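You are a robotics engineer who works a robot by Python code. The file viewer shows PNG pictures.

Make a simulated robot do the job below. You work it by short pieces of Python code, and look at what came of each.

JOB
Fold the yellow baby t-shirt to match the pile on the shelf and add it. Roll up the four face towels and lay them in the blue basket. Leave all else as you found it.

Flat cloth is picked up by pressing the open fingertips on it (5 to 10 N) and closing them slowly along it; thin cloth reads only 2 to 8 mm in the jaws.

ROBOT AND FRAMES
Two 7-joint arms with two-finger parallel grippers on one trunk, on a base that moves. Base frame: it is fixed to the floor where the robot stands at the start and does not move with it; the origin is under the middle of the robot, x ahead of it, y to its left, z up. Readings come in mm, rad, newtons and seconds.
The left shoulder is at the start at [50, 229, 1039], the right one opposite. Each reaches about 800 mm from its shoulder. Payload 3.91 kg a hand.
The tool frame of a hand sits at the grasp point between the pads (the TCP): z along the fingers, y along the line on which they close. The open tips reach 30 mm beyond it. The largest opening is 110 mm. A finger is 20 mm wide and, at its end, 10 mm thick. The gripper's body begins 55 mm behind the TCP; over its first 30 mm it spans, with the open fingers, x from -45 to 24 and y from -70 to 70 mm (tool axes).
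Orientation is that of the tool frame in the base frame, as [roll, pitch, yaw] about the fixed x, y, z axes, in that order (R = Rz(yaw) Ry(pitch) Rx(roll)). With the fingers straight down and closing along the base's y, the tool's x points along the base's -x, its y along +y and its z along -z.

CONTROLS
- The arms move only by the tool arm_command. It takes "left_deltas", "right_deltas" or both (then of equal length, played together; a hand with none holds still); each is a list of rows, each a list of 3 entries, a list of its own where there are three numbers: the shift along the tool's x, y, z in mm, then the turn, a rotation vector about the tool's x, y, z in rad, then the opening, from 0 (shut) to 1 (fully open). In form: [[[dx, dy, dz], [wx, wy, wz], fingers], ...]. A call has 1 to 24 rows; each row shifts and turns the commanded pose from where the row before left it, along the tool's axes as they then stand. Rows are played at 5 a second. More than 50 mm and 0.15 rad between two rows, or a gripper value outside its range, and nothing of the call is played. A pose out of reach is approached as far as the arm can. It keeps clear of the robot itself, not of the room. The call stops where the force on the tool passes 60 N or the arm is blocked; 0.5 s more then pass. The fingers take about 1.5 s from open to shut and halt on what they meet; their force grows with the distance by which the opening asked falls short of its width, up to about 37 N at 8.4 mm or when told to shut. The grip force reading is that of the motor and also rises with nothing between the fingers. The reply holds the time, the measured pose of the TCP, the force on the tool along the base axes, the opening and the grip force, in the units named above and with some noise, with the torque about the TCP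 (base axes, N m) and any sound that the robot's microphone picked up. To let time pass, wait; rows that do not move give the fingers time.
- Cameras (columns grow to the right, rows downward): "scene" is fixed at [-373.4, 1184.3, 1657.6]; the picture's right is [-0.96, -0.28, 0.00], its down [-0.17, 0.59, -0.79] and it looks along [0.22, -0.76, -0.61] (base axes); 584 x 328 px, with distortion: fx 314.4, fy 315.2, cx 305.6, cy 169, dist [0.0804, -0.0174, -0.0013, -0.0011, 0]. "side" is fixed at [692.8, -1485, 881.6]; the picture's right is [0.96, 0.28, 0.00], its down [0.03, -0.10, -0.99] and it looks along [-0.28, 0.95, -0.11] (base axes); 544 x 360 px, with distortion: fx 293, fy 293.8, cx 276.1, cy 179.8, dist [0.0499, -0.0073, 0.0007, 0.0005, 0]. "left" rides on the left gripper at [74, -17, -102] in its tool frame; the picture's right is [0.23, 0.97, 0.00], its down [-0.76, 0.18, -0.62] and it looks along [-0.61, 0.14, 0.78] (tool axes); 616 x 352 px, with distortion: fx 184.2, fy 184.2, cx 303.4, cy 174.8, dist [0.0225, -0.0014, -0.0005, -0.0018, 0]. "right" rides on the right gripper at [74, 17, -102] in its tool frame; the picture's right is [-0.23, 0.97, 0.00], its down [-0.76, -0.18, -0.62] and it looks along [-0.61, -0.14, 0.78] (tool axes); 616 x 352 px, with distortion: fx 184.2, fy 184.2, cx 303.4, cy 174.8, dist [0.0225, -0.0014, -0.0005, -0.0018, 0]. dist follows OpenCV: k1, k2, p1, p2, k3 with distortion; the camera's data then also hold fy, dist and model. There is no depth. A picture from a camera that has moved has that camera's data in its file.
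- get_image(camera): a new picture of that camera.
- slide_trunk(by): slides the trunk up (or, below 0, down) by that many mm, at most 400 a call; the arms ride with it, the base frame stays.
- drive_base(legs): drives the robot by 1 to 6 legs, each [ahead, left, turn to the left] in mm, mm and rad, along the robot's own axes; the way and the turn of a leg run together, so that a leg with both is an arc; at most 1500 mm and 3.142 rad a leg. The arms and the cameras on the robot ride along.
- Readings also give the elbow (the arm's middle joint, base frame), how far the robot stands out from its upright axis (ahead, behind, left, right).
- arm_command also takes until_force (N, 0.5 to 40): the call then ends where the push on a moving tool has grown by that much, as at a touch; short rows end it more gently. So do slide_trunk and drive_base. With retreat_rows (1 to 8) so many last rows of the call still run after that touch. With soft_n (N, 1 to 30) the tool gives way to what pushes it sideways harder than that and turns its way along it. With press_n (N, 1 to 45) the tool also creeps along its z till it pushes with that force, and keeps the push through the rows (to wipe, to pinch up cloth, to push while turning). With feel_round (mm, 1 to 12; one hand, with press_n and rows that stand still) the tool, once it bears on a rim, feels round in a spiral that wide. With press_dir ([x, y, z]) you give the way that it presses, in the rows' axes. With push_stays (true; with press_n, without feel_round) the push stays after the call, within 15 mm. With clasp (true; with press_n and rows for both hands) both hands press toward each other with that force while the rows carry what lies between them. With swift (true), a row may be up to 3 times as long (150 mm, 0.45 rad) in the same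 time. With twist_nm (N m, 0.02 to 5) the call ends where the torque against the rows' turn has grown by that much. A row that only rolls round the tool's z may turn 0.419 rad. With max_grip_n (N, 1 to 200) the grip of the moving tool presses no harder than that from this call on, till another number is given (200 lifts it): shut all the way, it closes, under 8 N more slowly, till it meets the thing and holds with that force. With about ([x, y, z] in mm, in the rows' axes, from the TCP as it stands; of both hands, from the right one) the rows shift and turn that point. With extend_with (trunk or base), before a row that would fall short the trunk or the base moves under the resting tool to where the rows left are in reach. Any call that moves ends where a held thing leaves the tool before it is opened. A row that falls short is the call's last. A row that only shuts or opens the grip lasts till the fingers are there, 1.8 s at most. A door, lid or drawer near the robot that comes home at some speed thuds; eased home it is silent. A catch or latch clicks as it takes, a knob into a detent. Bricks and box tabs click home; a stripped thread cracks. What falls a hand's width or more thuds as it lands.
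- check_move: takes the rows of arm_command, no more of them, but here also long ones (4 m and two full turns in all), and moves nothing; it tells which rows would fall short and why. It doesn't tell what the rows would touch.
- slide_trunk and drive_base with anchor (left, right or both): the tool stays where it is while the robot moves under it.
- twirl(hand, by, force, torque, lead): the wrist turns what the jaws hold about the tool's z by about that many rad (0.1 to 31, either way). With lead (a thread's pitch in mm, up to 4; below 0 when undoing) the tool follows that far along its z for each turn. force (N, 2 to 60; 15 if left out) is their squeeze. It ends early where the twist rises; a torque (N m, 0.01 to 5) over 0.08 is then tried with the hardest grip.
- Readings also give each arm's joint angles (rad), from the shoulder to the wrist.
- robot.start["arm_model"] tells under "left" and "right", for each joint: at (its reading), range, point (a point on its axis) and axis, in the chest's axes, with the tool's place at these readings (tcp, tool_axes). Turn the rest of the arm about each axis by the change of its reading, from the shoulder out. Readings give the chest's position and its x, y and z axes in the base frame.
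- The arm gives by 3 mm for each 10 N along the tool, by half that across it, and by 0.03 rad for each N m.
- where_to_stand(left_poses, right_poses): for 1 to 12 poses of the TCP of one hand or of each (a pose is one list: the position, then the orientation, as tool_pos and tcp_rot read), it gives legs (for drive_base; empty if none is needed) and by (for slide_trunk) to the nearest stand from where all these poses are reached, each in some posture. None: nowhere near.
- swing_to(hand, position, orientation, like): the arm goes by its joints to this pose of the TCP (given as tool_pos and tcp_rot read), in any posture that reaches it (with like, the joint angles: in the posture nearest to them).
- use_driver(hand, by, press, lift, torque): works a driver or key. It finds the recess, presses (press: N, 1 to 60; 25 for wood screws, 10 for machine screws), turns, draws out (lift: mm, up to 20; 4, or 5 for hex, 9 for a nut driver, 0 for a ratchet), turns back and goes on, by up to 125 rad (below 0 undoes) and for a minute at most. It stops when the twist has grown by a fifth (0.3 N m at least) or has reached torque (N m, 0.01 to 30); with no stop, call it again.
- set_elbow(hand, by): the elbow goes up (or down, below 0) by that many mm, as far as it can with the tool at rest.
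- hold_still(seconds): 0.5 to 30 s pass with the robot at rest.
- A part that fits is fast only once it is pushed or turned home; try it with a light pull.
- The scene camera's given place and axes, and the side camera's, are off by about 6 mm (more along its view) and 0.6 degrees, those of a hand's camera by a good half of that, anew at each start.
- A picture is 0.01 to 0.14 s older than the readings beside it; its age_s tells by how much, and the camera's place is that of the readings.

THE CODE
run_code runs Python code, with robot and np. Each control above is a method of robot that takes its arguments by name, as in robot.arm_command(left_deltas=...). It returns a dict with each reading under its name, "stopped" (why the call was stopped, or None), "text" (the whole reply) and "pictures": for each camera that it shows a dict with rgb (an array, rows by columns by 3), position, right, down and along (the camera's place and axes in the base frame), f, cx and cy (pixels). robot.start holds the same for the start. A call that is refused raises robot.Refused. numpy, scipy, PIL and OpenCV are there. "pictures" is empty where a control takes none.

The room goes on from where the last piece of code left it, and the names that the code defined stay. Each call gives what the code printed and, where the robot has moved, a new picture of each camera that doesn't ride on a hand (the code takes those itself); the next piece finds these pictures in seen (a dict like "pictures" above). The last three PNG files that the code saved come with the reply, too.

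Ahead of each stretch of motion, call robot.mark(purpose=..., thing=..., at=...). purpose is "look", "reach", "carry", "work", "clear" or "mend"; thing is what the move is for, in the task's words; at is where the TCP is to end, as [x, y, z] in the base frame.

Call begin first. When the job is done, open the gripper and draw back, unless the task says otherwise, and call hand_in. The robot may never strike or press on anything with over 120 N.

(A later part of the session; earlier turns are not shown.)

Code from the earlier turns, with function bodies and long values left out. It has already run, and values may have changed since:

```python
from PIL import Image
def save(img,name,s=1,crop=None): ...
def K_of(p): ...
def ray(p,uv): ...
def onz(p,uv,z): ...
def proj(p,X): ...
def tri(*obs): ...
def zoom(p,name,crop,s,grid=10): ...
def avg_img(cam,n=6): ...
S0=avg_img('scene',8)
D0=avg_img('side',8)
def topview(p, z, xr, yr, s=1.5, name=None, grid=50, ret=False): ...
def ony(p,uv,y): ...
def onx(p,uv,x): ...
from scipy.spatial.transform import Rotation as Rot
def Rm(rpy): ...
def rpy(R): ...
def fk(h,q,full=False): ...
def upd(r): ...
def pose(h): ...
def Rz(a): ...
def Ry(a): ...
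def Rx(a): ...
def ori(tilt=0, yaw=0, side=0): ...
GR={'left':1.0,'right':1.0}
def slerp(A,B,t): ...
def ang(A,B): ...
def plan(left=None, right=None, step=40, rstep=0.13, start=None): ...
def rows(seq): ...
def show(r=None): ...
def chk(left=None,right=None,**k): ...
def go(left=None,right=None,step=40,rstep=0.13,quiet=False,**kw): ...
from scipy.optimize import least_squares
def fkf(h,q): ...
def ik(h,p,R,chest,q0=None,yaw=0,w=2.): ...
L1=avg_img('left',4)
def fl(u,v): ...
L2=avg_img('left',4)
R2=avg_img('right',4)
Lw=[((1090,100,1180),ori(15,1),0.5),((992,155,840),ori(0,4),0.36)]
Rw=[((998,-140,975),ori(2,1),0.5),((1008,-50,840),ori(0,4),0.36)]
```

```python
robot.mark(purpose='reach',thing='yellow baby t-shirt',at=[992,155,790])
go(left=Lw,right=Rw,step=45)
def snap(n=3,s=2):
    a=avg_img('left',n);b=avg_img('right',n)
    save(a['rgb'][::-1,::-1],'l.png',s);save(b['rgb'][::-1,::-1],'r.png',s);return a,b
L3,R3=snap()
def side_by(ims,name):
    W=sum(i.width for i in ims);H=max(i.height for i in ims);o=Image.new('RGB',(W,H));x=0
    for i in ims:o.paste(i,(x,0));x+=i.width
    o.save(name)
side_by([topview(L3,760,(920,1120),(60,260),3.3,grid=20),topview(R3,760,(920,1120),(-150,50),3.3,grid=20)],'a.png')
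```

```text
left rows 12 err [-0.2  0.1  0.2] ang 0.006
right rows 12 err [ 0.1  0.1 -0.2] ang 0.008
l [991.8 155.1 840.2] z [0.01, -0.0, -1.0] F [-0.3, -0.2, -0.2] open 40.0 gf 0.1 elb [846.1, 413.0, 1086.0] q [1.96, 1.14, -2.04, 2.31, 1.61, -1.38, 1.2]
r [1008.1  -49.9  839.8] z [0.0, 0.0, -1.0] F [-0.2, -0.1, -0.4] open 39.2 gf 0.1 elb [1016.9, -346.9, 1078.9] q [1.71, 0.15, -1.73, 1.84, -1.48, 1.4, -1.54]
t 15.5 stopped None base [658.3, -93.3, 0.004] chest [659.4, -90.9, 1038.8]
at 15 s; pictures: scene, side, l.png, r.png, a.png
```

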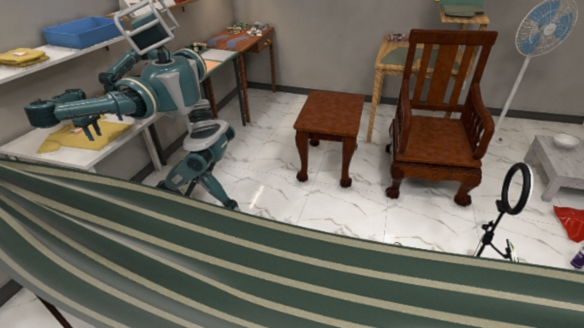

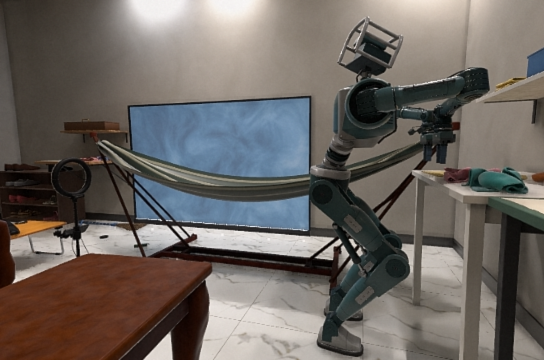

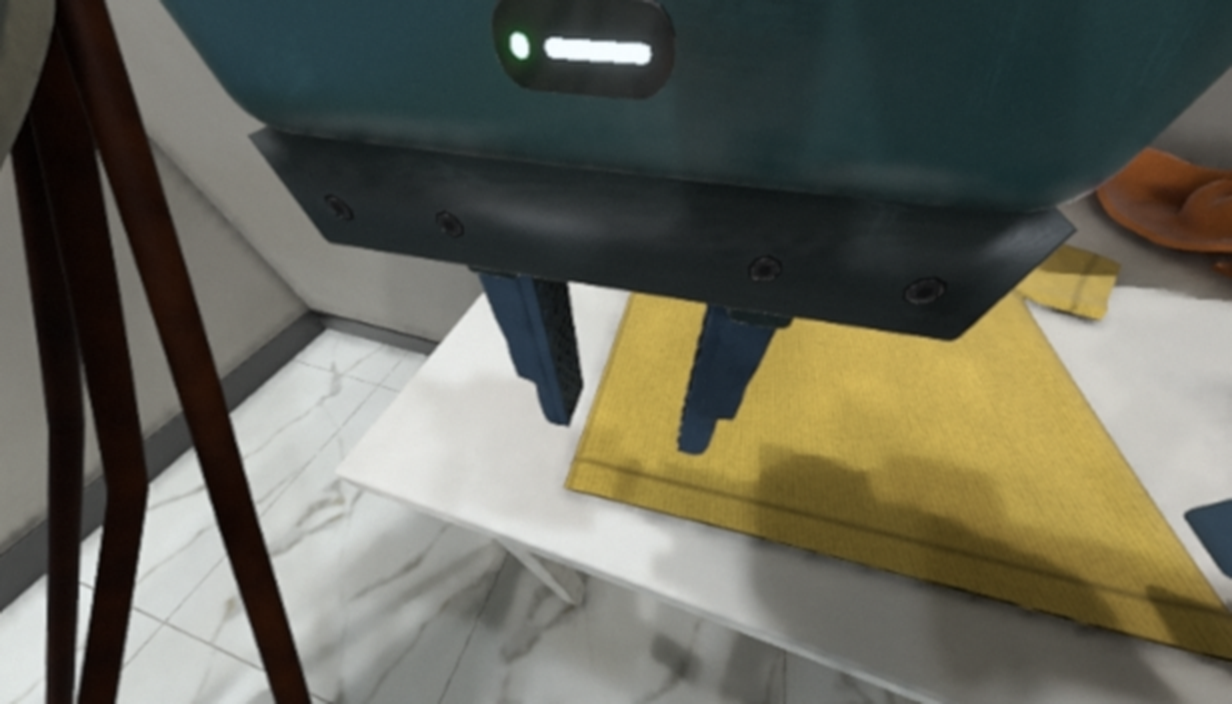

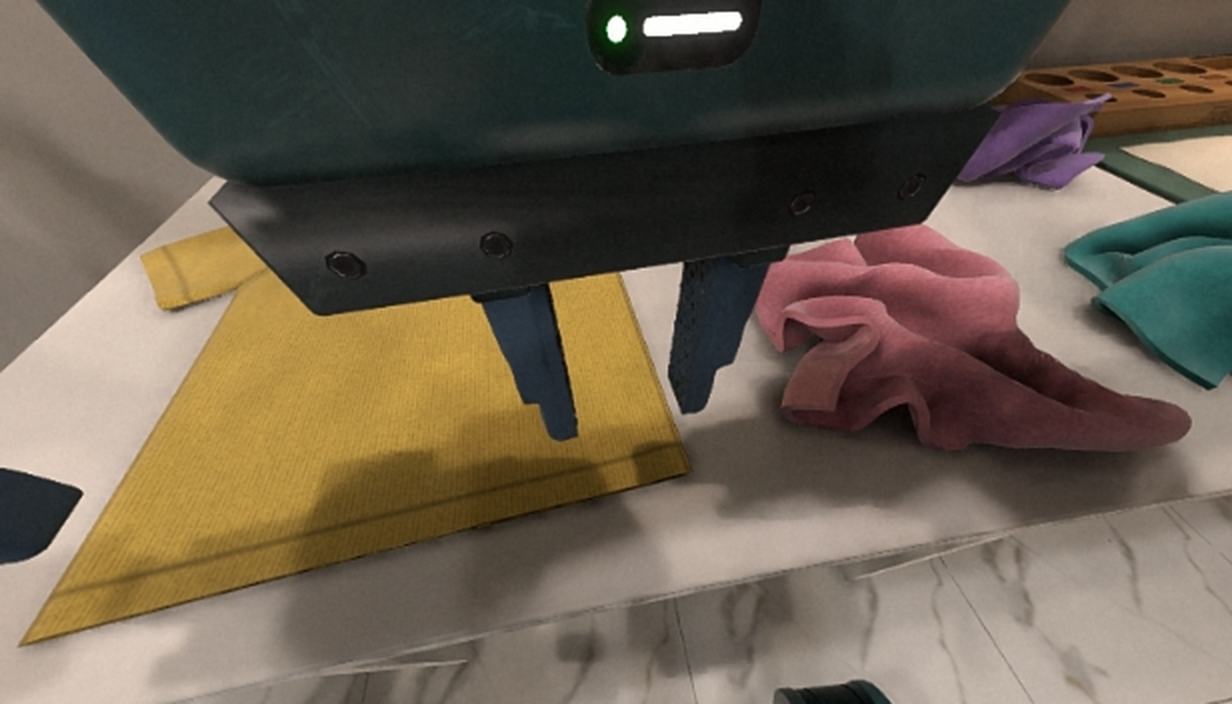

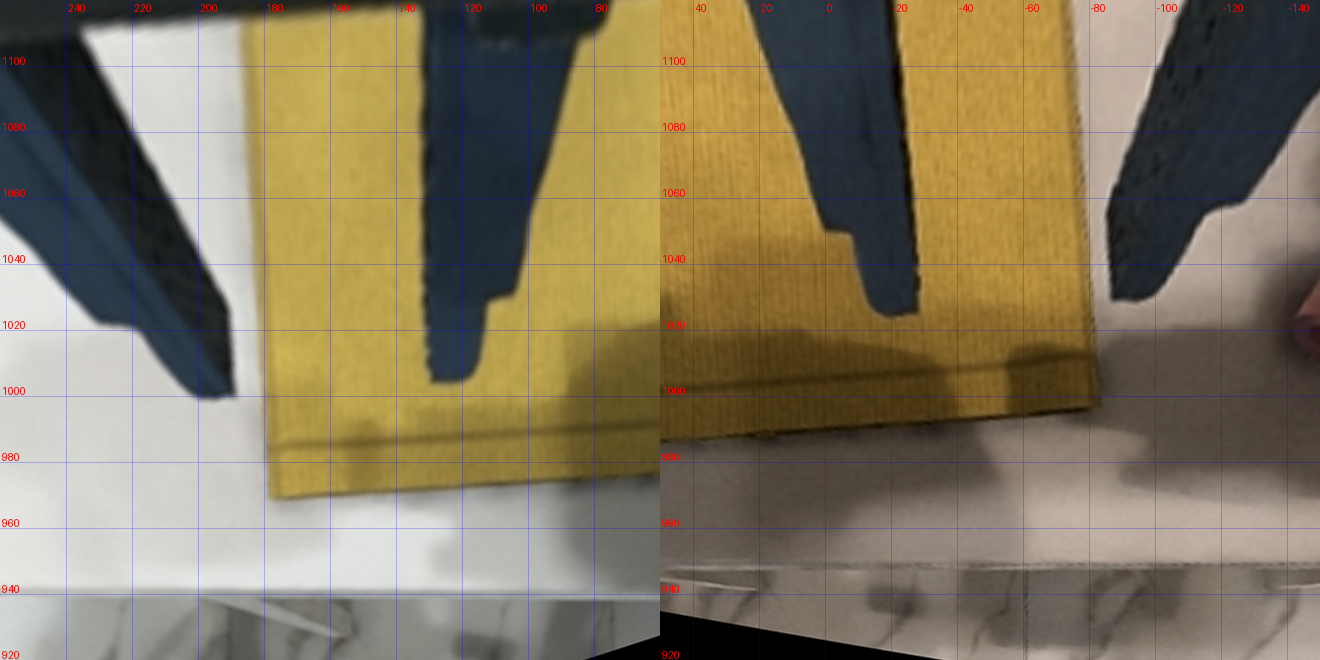

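```python
CAL={'left':np.array([-3.,2,0]),'right':np.array([3.,1,0])}
def cam(h,n=3):
    p=avg_img(h,n);p['position']=p['position']+pose(h)[1]@CAL[h];return p
def snap(n=3,s=2):
    a=cam('left',n);b=cam('right',n)
    save(a['rgb'][::-1,::-1],'l.png',s);save(b['rgb'][::-1,::-1],'r.png',s);return a,b
def still(hs,n,g=None,**kw):
    d={}
    for h in hs:
        g1=GR[h] if g is None else (g[h] if isinstance(g,dict) else g)
        d[h+'_deltas']=[[[0,0,0],[0,0,0],float(x)] for x in np.linspace(GR[h],g1,n+1)[1:]];GR[h]=g1
    r=upd(robot.arm_command(**d,**kw));return r
go(left=[((987.7,149,803),ori(0,4))],right=[((1004.3,-48,803),ori(0,4))],step=25)
r=still(['left','right'],8,press_n=7);print(r['text'][-400:]);show()
```

```text
left rows 2 err [ 0.2  0.3 -0.7] ang 0.007
right rows 2 err [ 0.1 -0.1 -0.4] ang 0.004
l [987.9 149.3 802.3] z [-0.01, 0.0, -1.0] F [0.0, -0.2, 0.2] open 40.0 gf 0.0 elb [860.9, 405.9, 1079.1] q [1.89, 1.1, -2.12, 2.31, 1.51, -1.29, 1.25]
r [1004.4  -48.1  802.6] z [0.0, 0.0, -1.0] F [0.1, 0.1, 0.1] open 39.2 gf 0.0 elb [1019.0, -340.1, 1062.0] q [1.66, 0.13, -1.8, 1.83, -1.54, 1.33, -1.52]
t 16.3 stopped None base [658.3, -93.3, 0.004] chest [659.5, -90.7, 1038.9]
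]
left joints allow a turn about the tool's z of: [4.189, -1.745]
right joints allow a turn about the tool's z of: [4.538, -1.396]
trunk travel left (down, up): [-259.0, 244.0]
robot x, y, heading: [658.3, -93.3, 0.004]
stands out: [410.0, 300.0, 560.0, 310.0]
chest position: [659.0, -91.0, 1039.0]
chest axes: [[1.0, 0.0016, 0.0006], [-0.0016, 1.0, 0.0002], [-0.0006, -0.0002, 1.0]]
stops so far: 1
l [987.7 148.7 785.9] z [-0.0, 0.0, -1.0] F [-0.5, 0.5, 2.8] open 40.0 gf 0.0 elb [865.1, 405.0, 1072.0] q [1.85, 1.09, -2.13, 2.3, 1.46, -1.25, 1.26]
r [1004.1  -48.   786.3] z [0.0, 0.0, -1.0] F [0.3, -0.8, 7.2] open 39.2 gf 0.0 elb [1019.1, -339.0, 1053.0] q [1.63, 0.13, -1.83, 1.82, -1.58, 1.31, -1.52]
t 18.2 stopped None base [658.3, -93.3, 0.004] chest [659.0, -91.0, 1039.0]
at 18 s; pictures: scene, side
```

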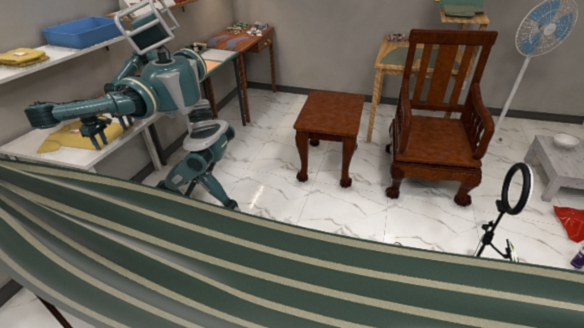

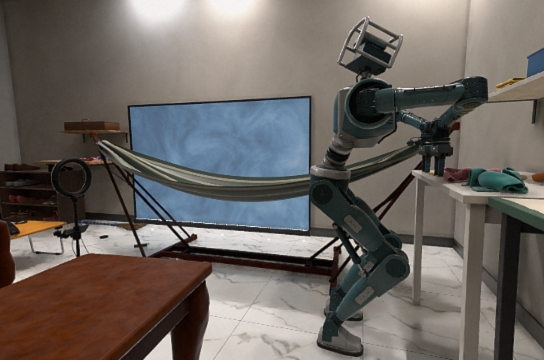

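```python
print(r['text'][:900])
def pinch(spec,n=8,force=7,pre=2,post=3,g_end=0.0):
    # spec: hand -> shift along tool y (mm) made while closing
    d={}
    for h,sy in spec.items():
        g0=GR[h]
        d[h+'_deltas']=[[[0,0,0],[0,0,0],g0]]*pre+[[[0,sy/n,0],[0,0,0],float(g)] for g in np.linspace(g0,g_end,n+1)[1:]]+[[[0,0,0],[0,0,0],g_end]]*post
        GR[h]=g_end
    r=upd(robot.arm_command(**d,press_n=force));show();return r
robot.mark(purpose='work',thing='yellow baby t-shirt',at=[988,135,786])
r=pinch({'left':-15,'right':15})
a,b=snap()
```

```text
t: 18.2
left_tool_pos: [987.7, 148.7, 785.9]
left_tcp_rot: [3.138, -0.003, -3.07]
left_contact_force: [-0.5, 0.5, 2.8]
left_mean force: [-0.1, -0.19, 0.27]
left_ft_torque: [-0.03, -0.04, 0.0]
left_opening: 40.0
left_grip_force: 0.0
left_joint angles: [1.847, 1.086, -2.131, 2.295, 1.459, -1.255, 1.264]
left_elbow: [865.1, 405.0, 1072.0]
right_tool_pos: [1004.1, -48.0, 786.3]
right_tcp_rot: [3.138, 0.003, -3.068]
right_contact_force: [0.3, -0.8, 7.2]
right_mean force: [0.14, -0.1, 1.23]
right_ft_torque: [-0.01, 0.06, 0.0]
right_opening: 39.2
right_grip_force: 0.0
right_joint angles: [1.632, 0.126, -1.831, 1.824, -1.578, 1.309, -1.52]
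right_elbow: [1019.1, -339.0, 1053.0]
left joints allow a turn about the tool's z of: [4.189, -1.745]
right joints allow a turn about the tool's z of: [4.538, -1.396]
trunk travel left (down, up): [-259.0, 244.0]
robot x, y, heading: [658.3, -93.3, 0.004]
stan
l [989.4 133.9 785.4] z [-0.0, 0.01, -1.0] F [-1.3, 1.5, 8.5] open 5.5 gf 4.0 elb [880.9, 395.0, 1074.0] q [1.83, 1.02, -2.11, 2.29, 1.46, -1.25, 1.31]
r [1003.   -33.3  786.6] z [-0.0, 0.0, -1.0] F [0.8, -0.5, 4.6] open 3.3 gf 36.9 elb [1020.1, -323.9, 1051.1] q [1.62, 0.08, -1.82, 1.78, -1.57, 1.32, -1.52]
t 21.1 stopped None base [658.3, -93.3, 0.004] chest [658.9, -91.0, 1038.8]
at 21 s; pictures: scene, side, l.png, r.png
```

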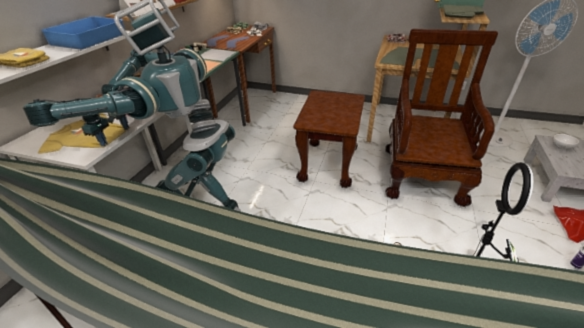

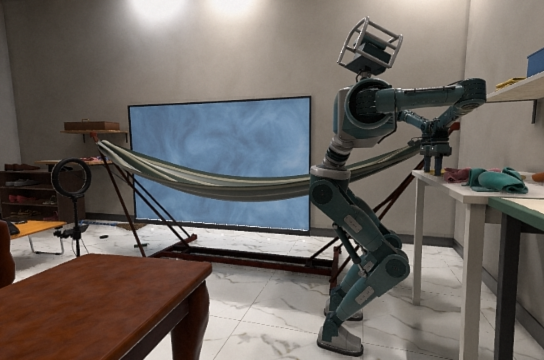

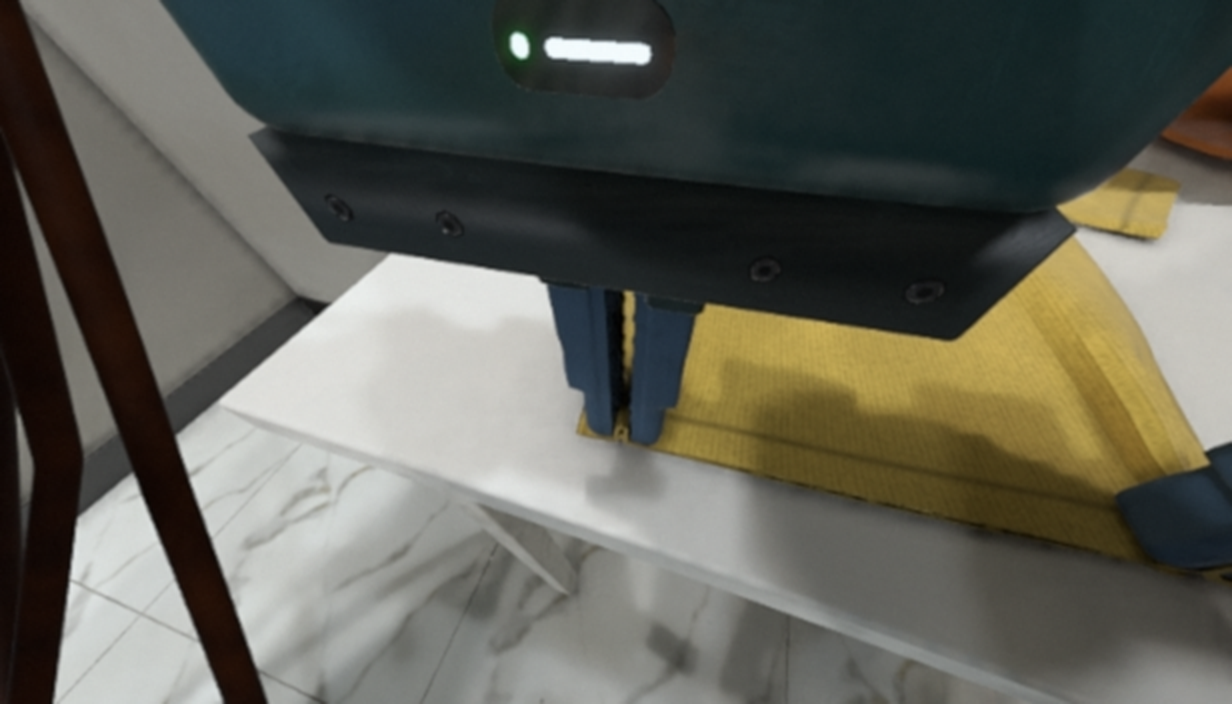

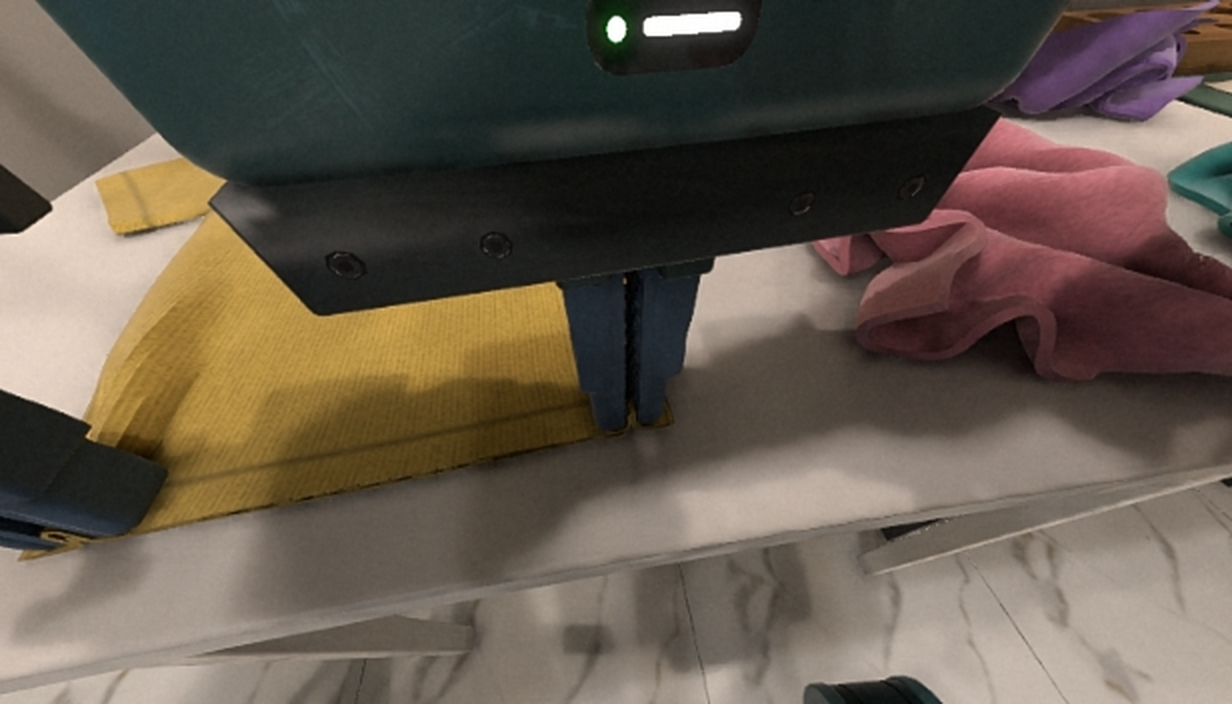

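```python
robot.mark(purpose='work',thing='yellow baby t-shirt',at=[930,159,1150])
Lw=[((989,135,795),ori(0,4),0),((990,152,900),ori(6,2),0),((975,159,1030),ori(15,0),0),((925,159,1150),ori(25,0),0)]
Rw=[((1003,-32,796),ori(0,4),0),((997,-15,900),ori(6,2),0),((977,-8,1030),ori(15,0),0),((925,-8,1150),ori(25,0),0)]
chk(left=Lw,right=Rw)
go(left=Lw,right=Rw,step=[4,25,30,30])
a,b=snap()
S=avg_img('scene',4);D=avg_img('side',4)
side_by([Image.fromarray(S['rgb']).crop((0,0,200,190)).resize((800,760),Image.BICUBIC),Image.fromarray(D['rgb']).crop((360,30,544,220)).resize((736,760),Image.BICUBIC)],'a.png')
```

```text
every row is in reach
left rows 18 err [-0.4  2.2 -1.7] ang 0.004
right rows 18 err [ 0.6  1.4 -2.4] ang 0.007
l [ 924.6  161.2 1148.3] z [0.42, -0.0, -0.91] F [-0.1, -0.4, 0.0] open 3.3 gf 37.1 elb [777.9, 412.0, 1167.9] q [2.64, 1.14, -1.51, 2.2, 2.18, -1.91, 1.17]
r [ 925.6   -6.6 1147.6] z [0.42, -0.0, -0.91] F [0.3, 0.3, -0.5] open 3.3 gf 37.3 elb [900.8, -299.1, 1282.8] q [2.46, -0.0, -1.35, 1.66, -1.09, 1.74, -1.4]
t 25.2 stopped None base [658.3, -93.3, 0.004] chest [659.5, -90.7, 1039.2]
at 29 s; pictures: scene, side, l.png, r.png, a.png
```

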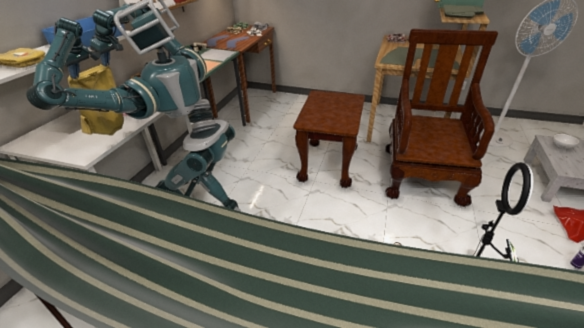

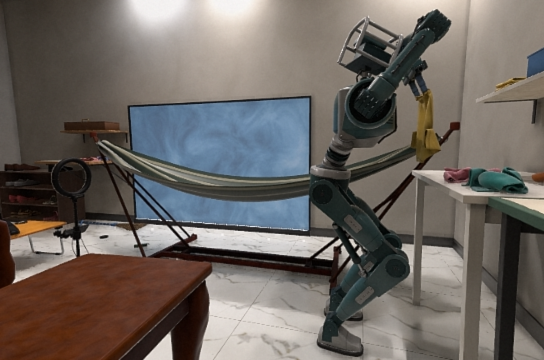

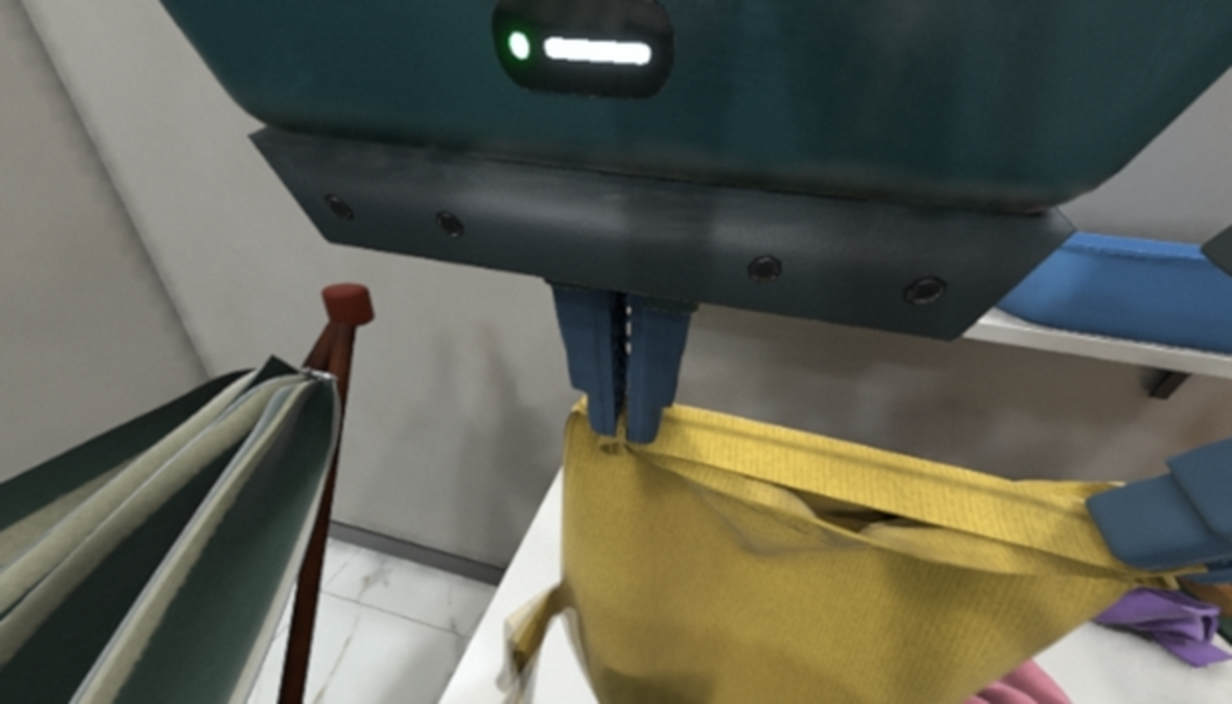

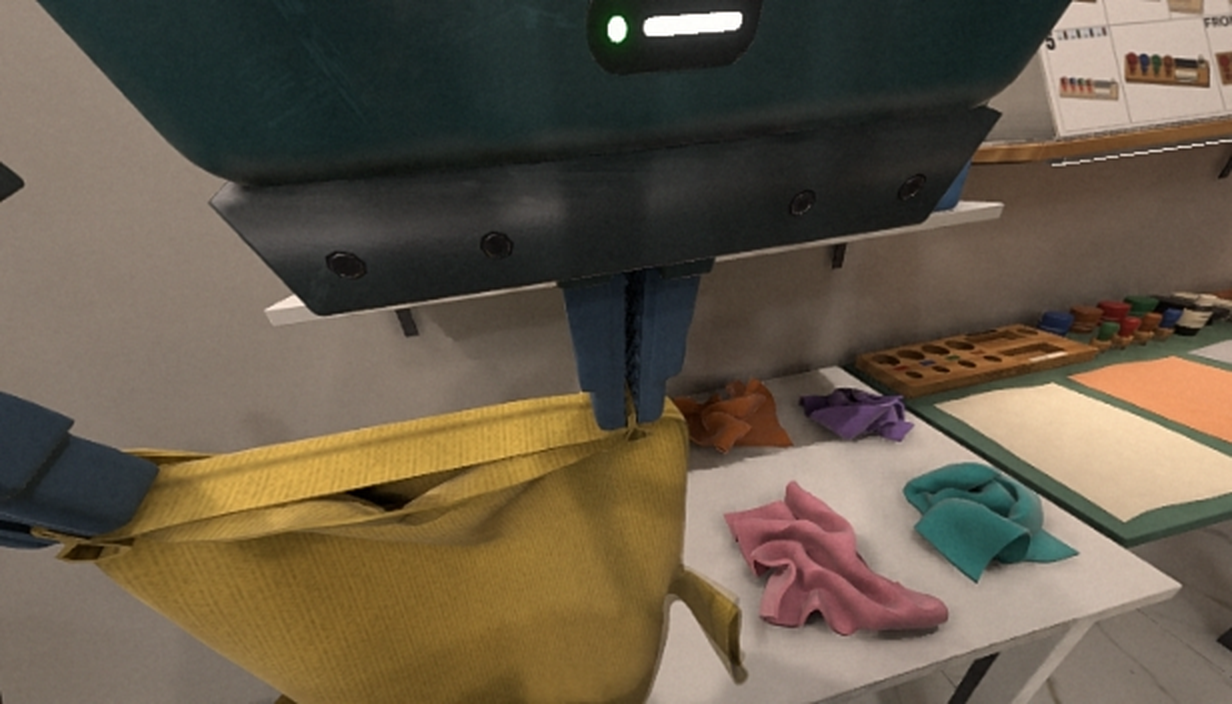

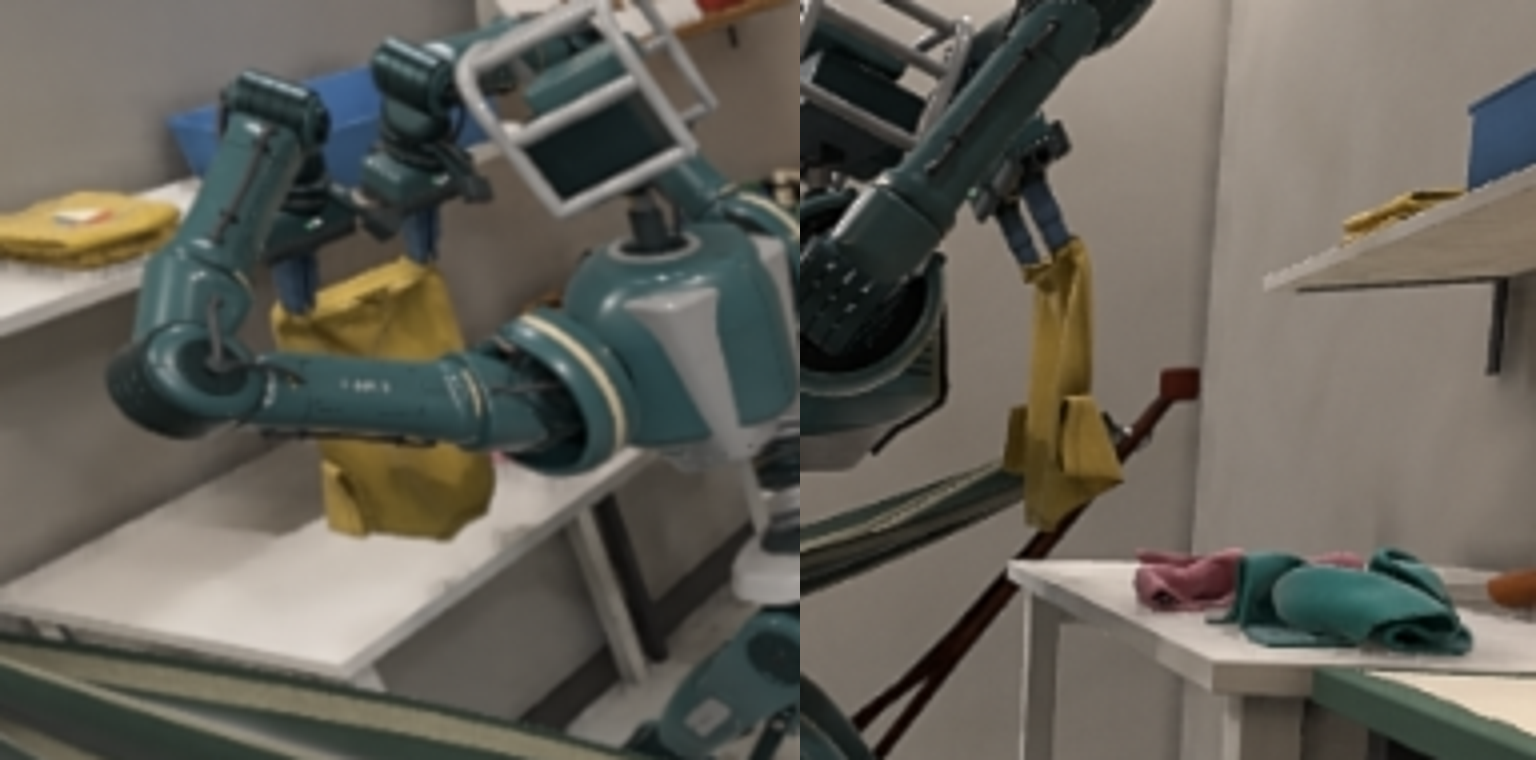

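```python
def fixed(n=3,name='a.png'):
    S=avg_img('scene',n);D=avg_img('side',n)
    side_by([Image.fromarray(S['rgb']).crop((0,0,200,190)).resize((800,760),Image.BICUBIC),Image.fromarray(D['rgb']).crop((360,40,544,230)).resize((736,760),Image.BICUBIC)],name)
    return S,D
a,b=snap(1)
S=avg_img('scene',3);D=avg_img('side',3)
side_by([Image.fromarray(S['rgb']).crop((50,50,150,150)).resize((800,800),Image.BICUBIC),Image.fromarray(D['rgb']).crop((385,85,485,185)).resize((800,800),Image.BICUBIC)],'a.png')
```

```text
at 29 s; pictures: l.png, r.png, a.png
```

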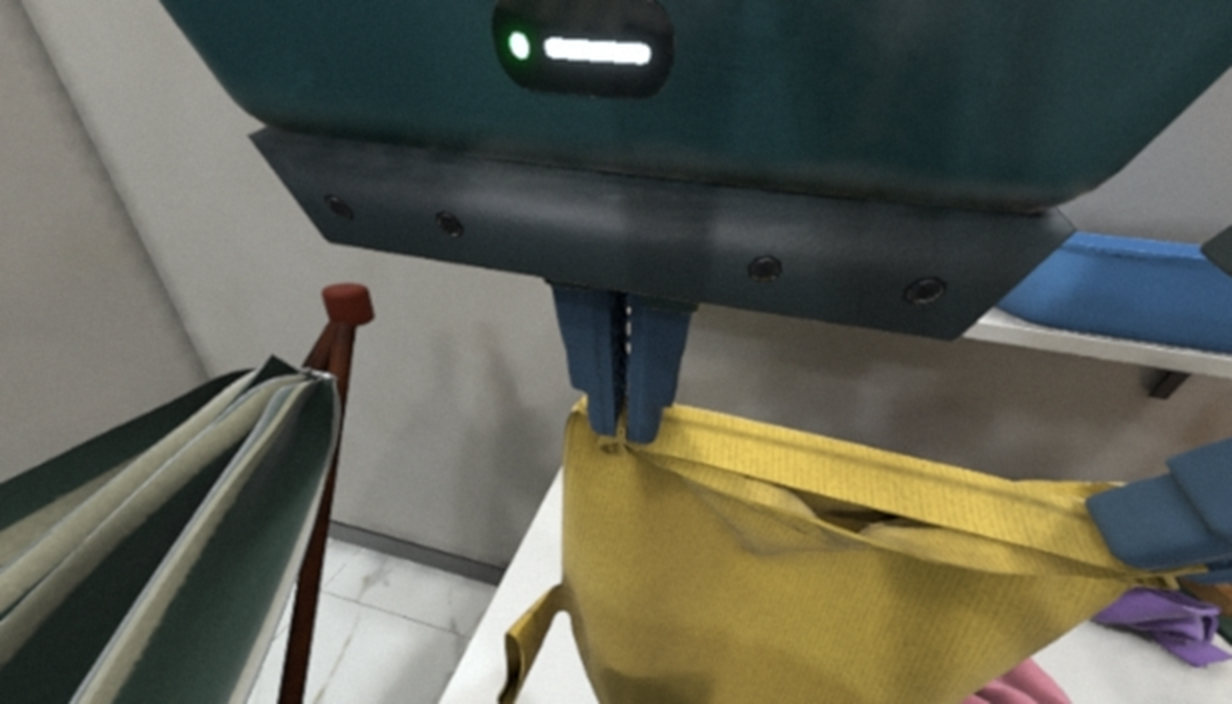

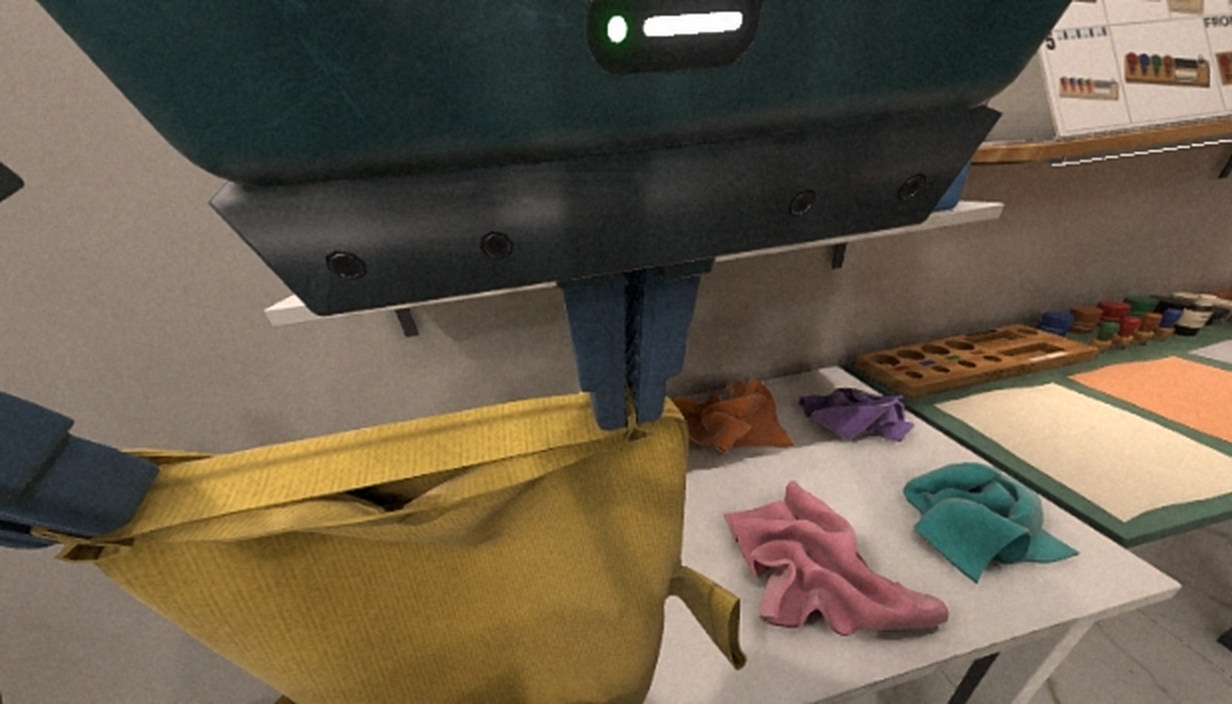

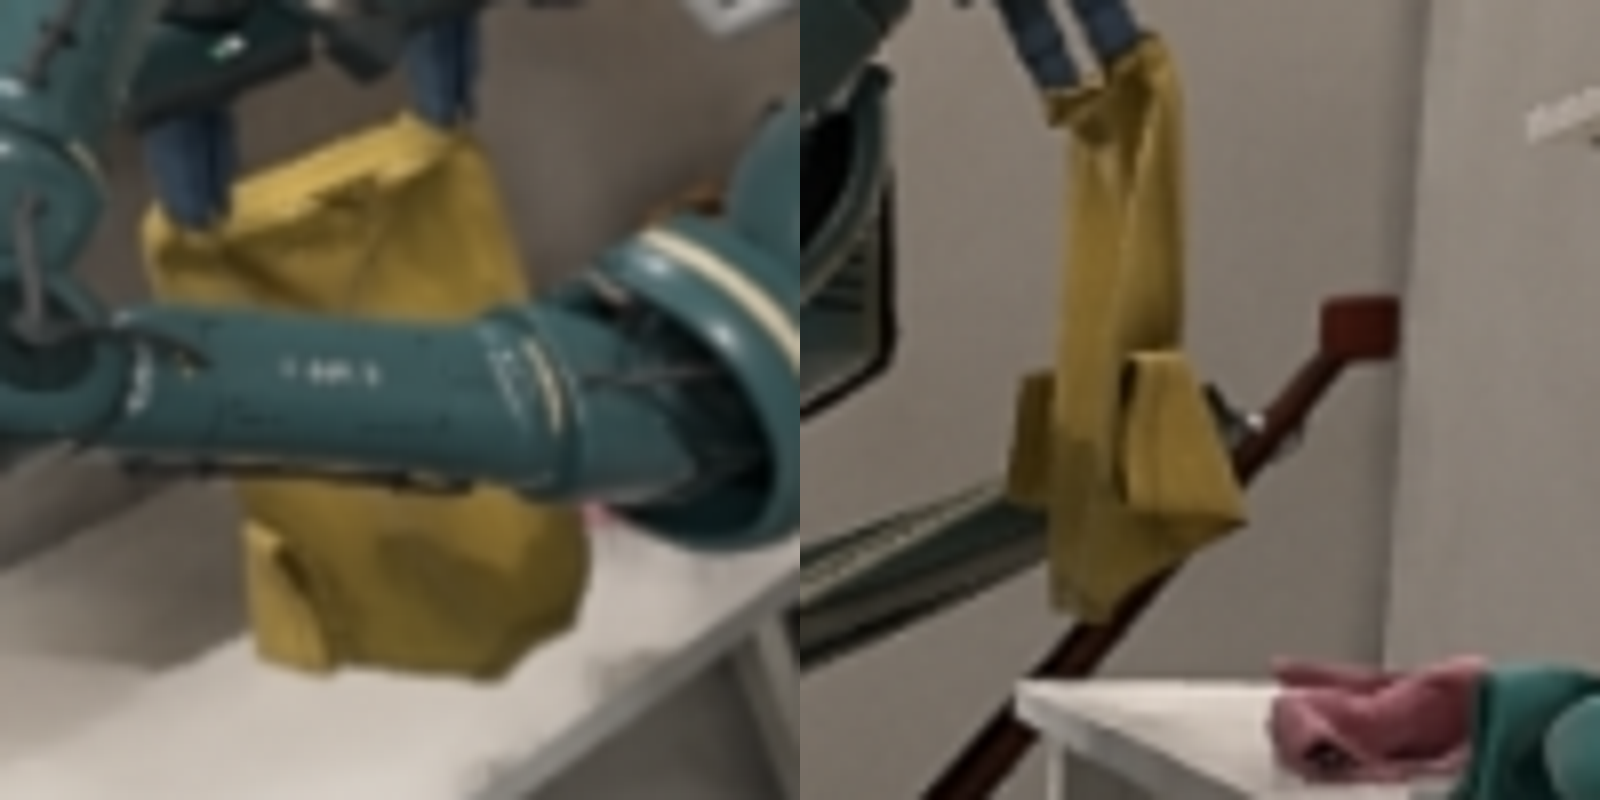

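```python
robot.mark(purpose='work',thing='yellow baby t-shirt',at=[1290,159,795])
def two(x,z,tilt,yl=159,yr=-8,g=0): return ((x,yl,z),ori(tilt),g),((x,yr,z),ori(tilt),g)
W=[two(930,1110,26),two(1000,1050,28),two(1120,935,31),two(1220,840,34),two(1290,800,35)]
Lw=[w[0] for w in W];Rw=[w[1] for w in W]
chk(left=Lw,right=Rw)
go(left=Lw,right=Rw,step=[20,25,28,28,20])
a,b=snap(1);S,D=fixed()
```

```text
every row is in reach
left rows 22 err [ 0.3 -2.2 -0.9] ang 0.006
right rows 22 err [ 0.8 -0.6  0.2] ang 0.009
l [1290.3  156.8  799.1] z [0.57, -0.0, -0.82] F [-0.1, -0.6, 0.7] open 3.3 gf 37.0 elb [955.1, 327.1, 1055.1] q [1.67, 0.71, -2.0, 1.46, 1.15, -0.81, 1.01]
r [1290.8   -8.6  800.2] z [0.57, -0.0, -0.82] F [-0.3, 0.5, -0.4] open 3.3 gf 36.9 elb [1009.8, -239.1, 1043.8] q [1.62, -0.21, -2.04, 0.86, -1.82, 0.98, -1.86]
t 33.8 stopped None base [658.3, -93.3, 0.004] chest [659.4, -90.8, 1038.7]
at 34 s; pictures: scene, side, l.png, r.png, a.png
```

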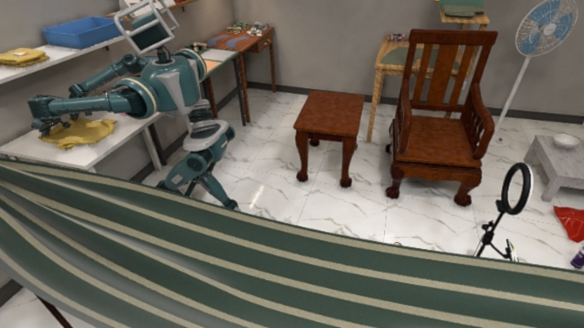

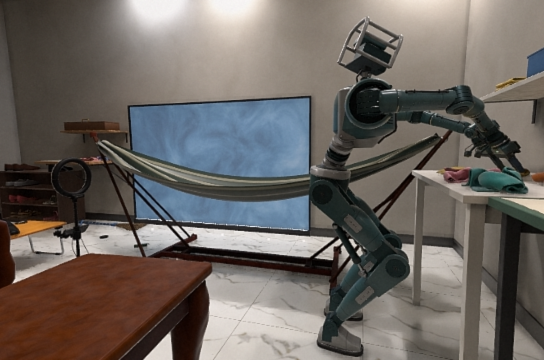

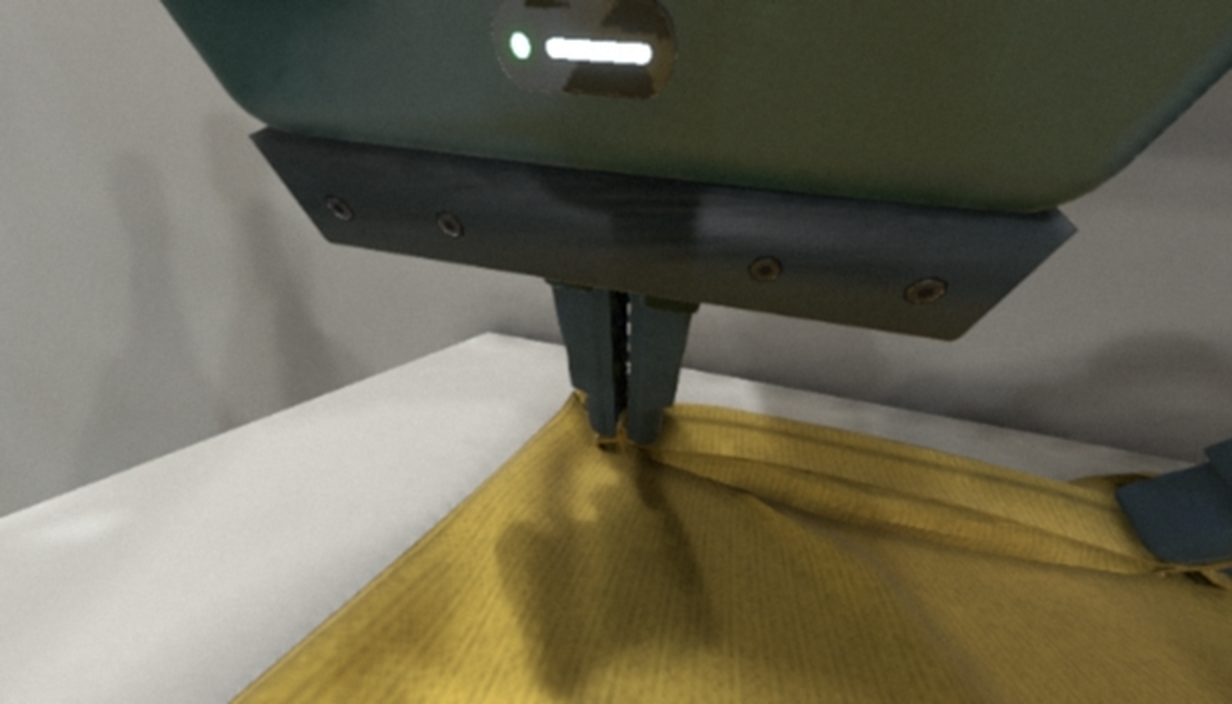

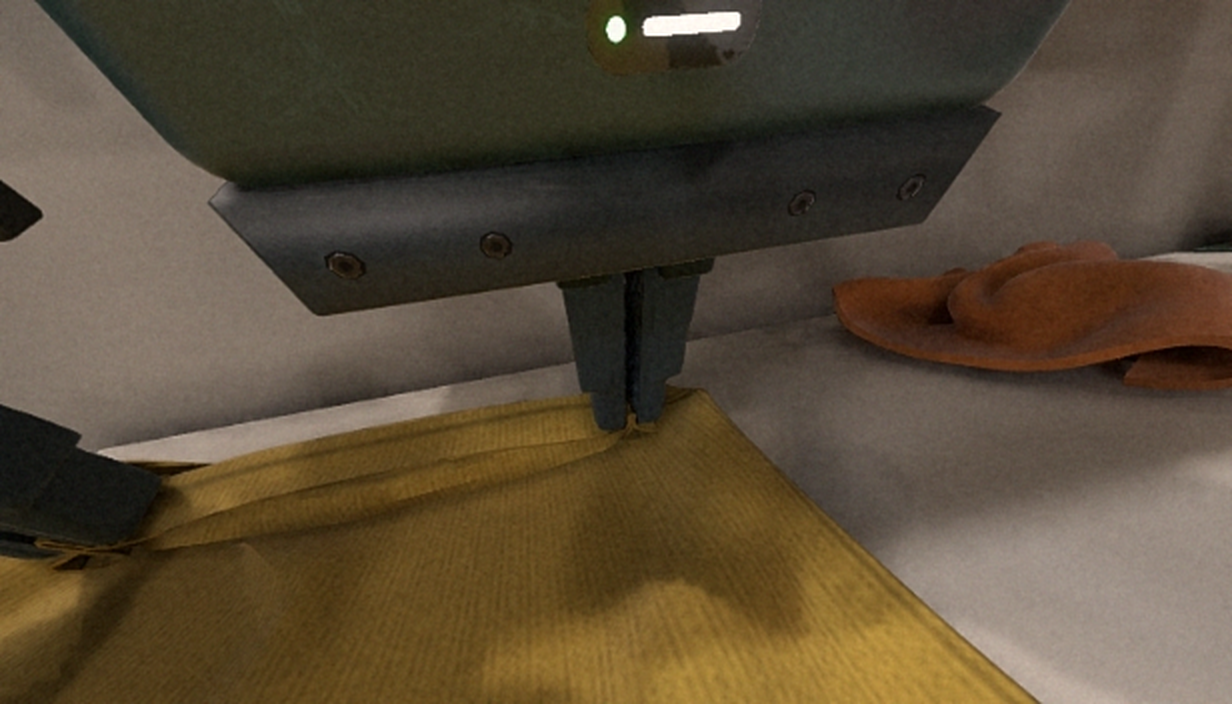

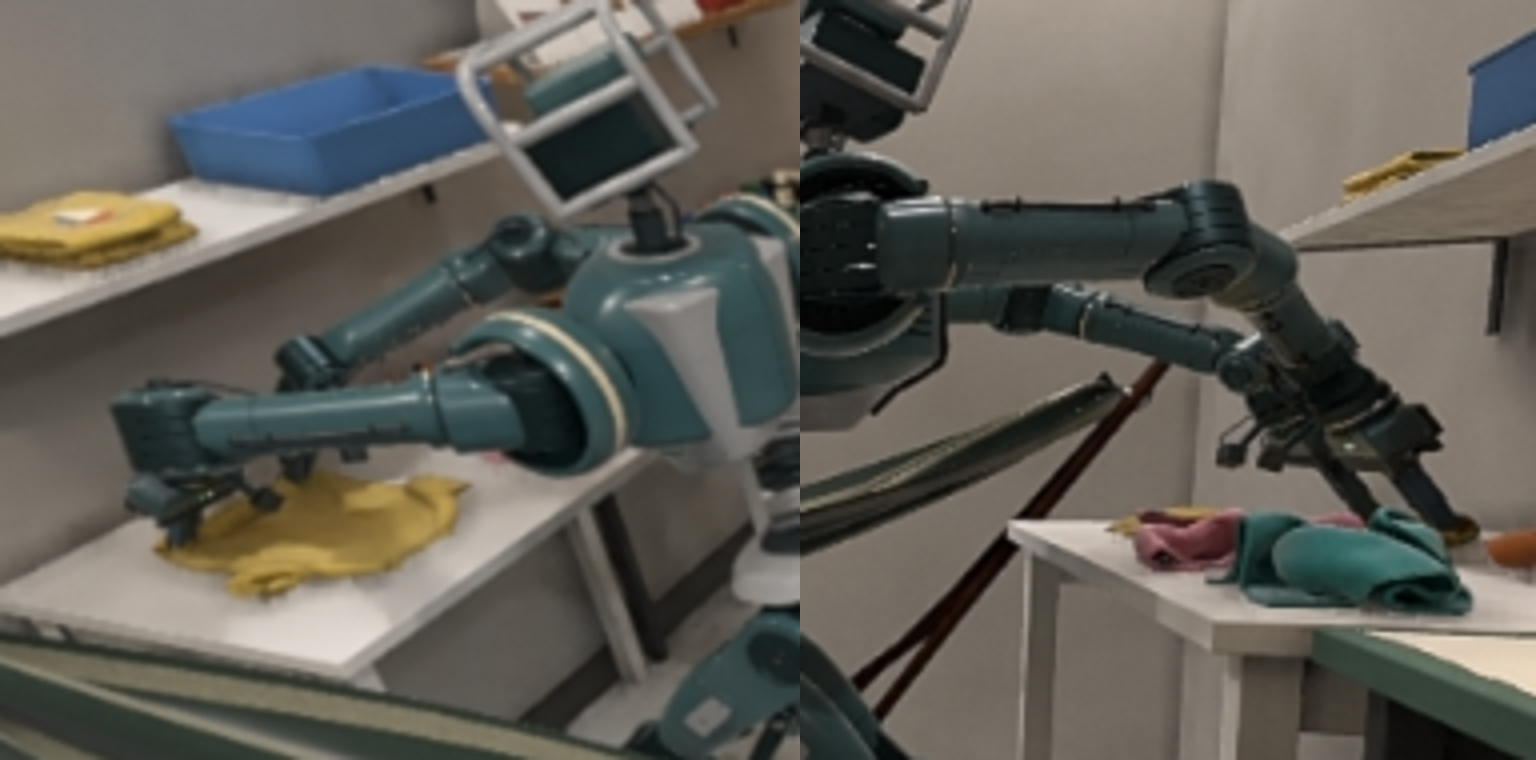

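```python
ZT=755
R2c=dict(R2);R2c['position']=R2['position']+np.array([-3,1,0])
print([onz(R2c,fl(*uv),ZT) for uv in [(1062,503),(241,305),(167,431),(187,478),(238,457),(356,336),(562,340),(525,580)]])
L3c=dict(L3);L3c['position']=L3['position']+np.array([3,2,0])
print(onz(L3c,fl(337,470),ZT),onz(L3c,fl(565,487),ZT))
pts=[((84.5,165.5),(945,303,755)),((189.3,90.8),(949,-577,755)),((99.5,150.3),(974,182,756)),((133,124),(995,-81,756)),((36.3,152.5),(1232,290,756)),((101.5,112.5),(1262,-146,756)),((49.5,133),(1340,126,756)),((125.5,82.3),(1447,-577,755))]
def adj(p,x):
    q=dict(p);Q=Rot.from_rotvec(x[:3]).as_matrix()
    for k in ('right','down','along'): q[k]=Q@p[k]
    q['position']=p['position']+x[3:6];return q
def fit(p,pts):
    f=lambda x:np.r_[(proj(adj(p,x),[X for _,X in pts])-[u for u,_ in pts]).ravel(),x[:3]/0.012*.5,x[3:]/8*.5]
    s=least_squares(f,np.zeros(6),x_scale=[.01]*3+[8]*3);print(np.degrees(s.x[:3]),s.x[3:],f(s.x)[:-6]);return s.x
XS=fit(S0,pts)
XD=fit(D0,[((411.3,169.5),(945,303,755)),((462.5,194.7),(949,-577,755)),((475.5,99),(1213,276,1112))])
topview(adj(S,XS),760,(880,1480),(-300,400),1.6,'a.png')
```

```text
[array([ 950.3, -574.9,  755. ]), array([1452.6,  313.2,  755. ]), array([1233. ,  297.4,  755. ]), array([1166. ,  247.1,  755. ]), array([1179.5,  208.1,  755. ]), array([1343.4,  132.4,  755. ]), array([1269.4, -143.1,  755. ]), array([995.4, -80.8, 755. ])]
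[947.9 295.8 755. ] [973.8 181.3 755. ]
[-0.3 -0.3 -0.5] [-13.    7.9   9.4] [ 0.3 -0.6  0.3 -0.   0.4 -0.5  0.3  0.2 -0.5  0.9 -0.   0.  -1.2  0.3
  0.8 -0.4]
[-0.4  0.2  0.3] [2.9 3.4 6.4] [-0.1 -0.1  0.1 -0.2  0.   0.3]
at 34 s; pictures: a.png
```

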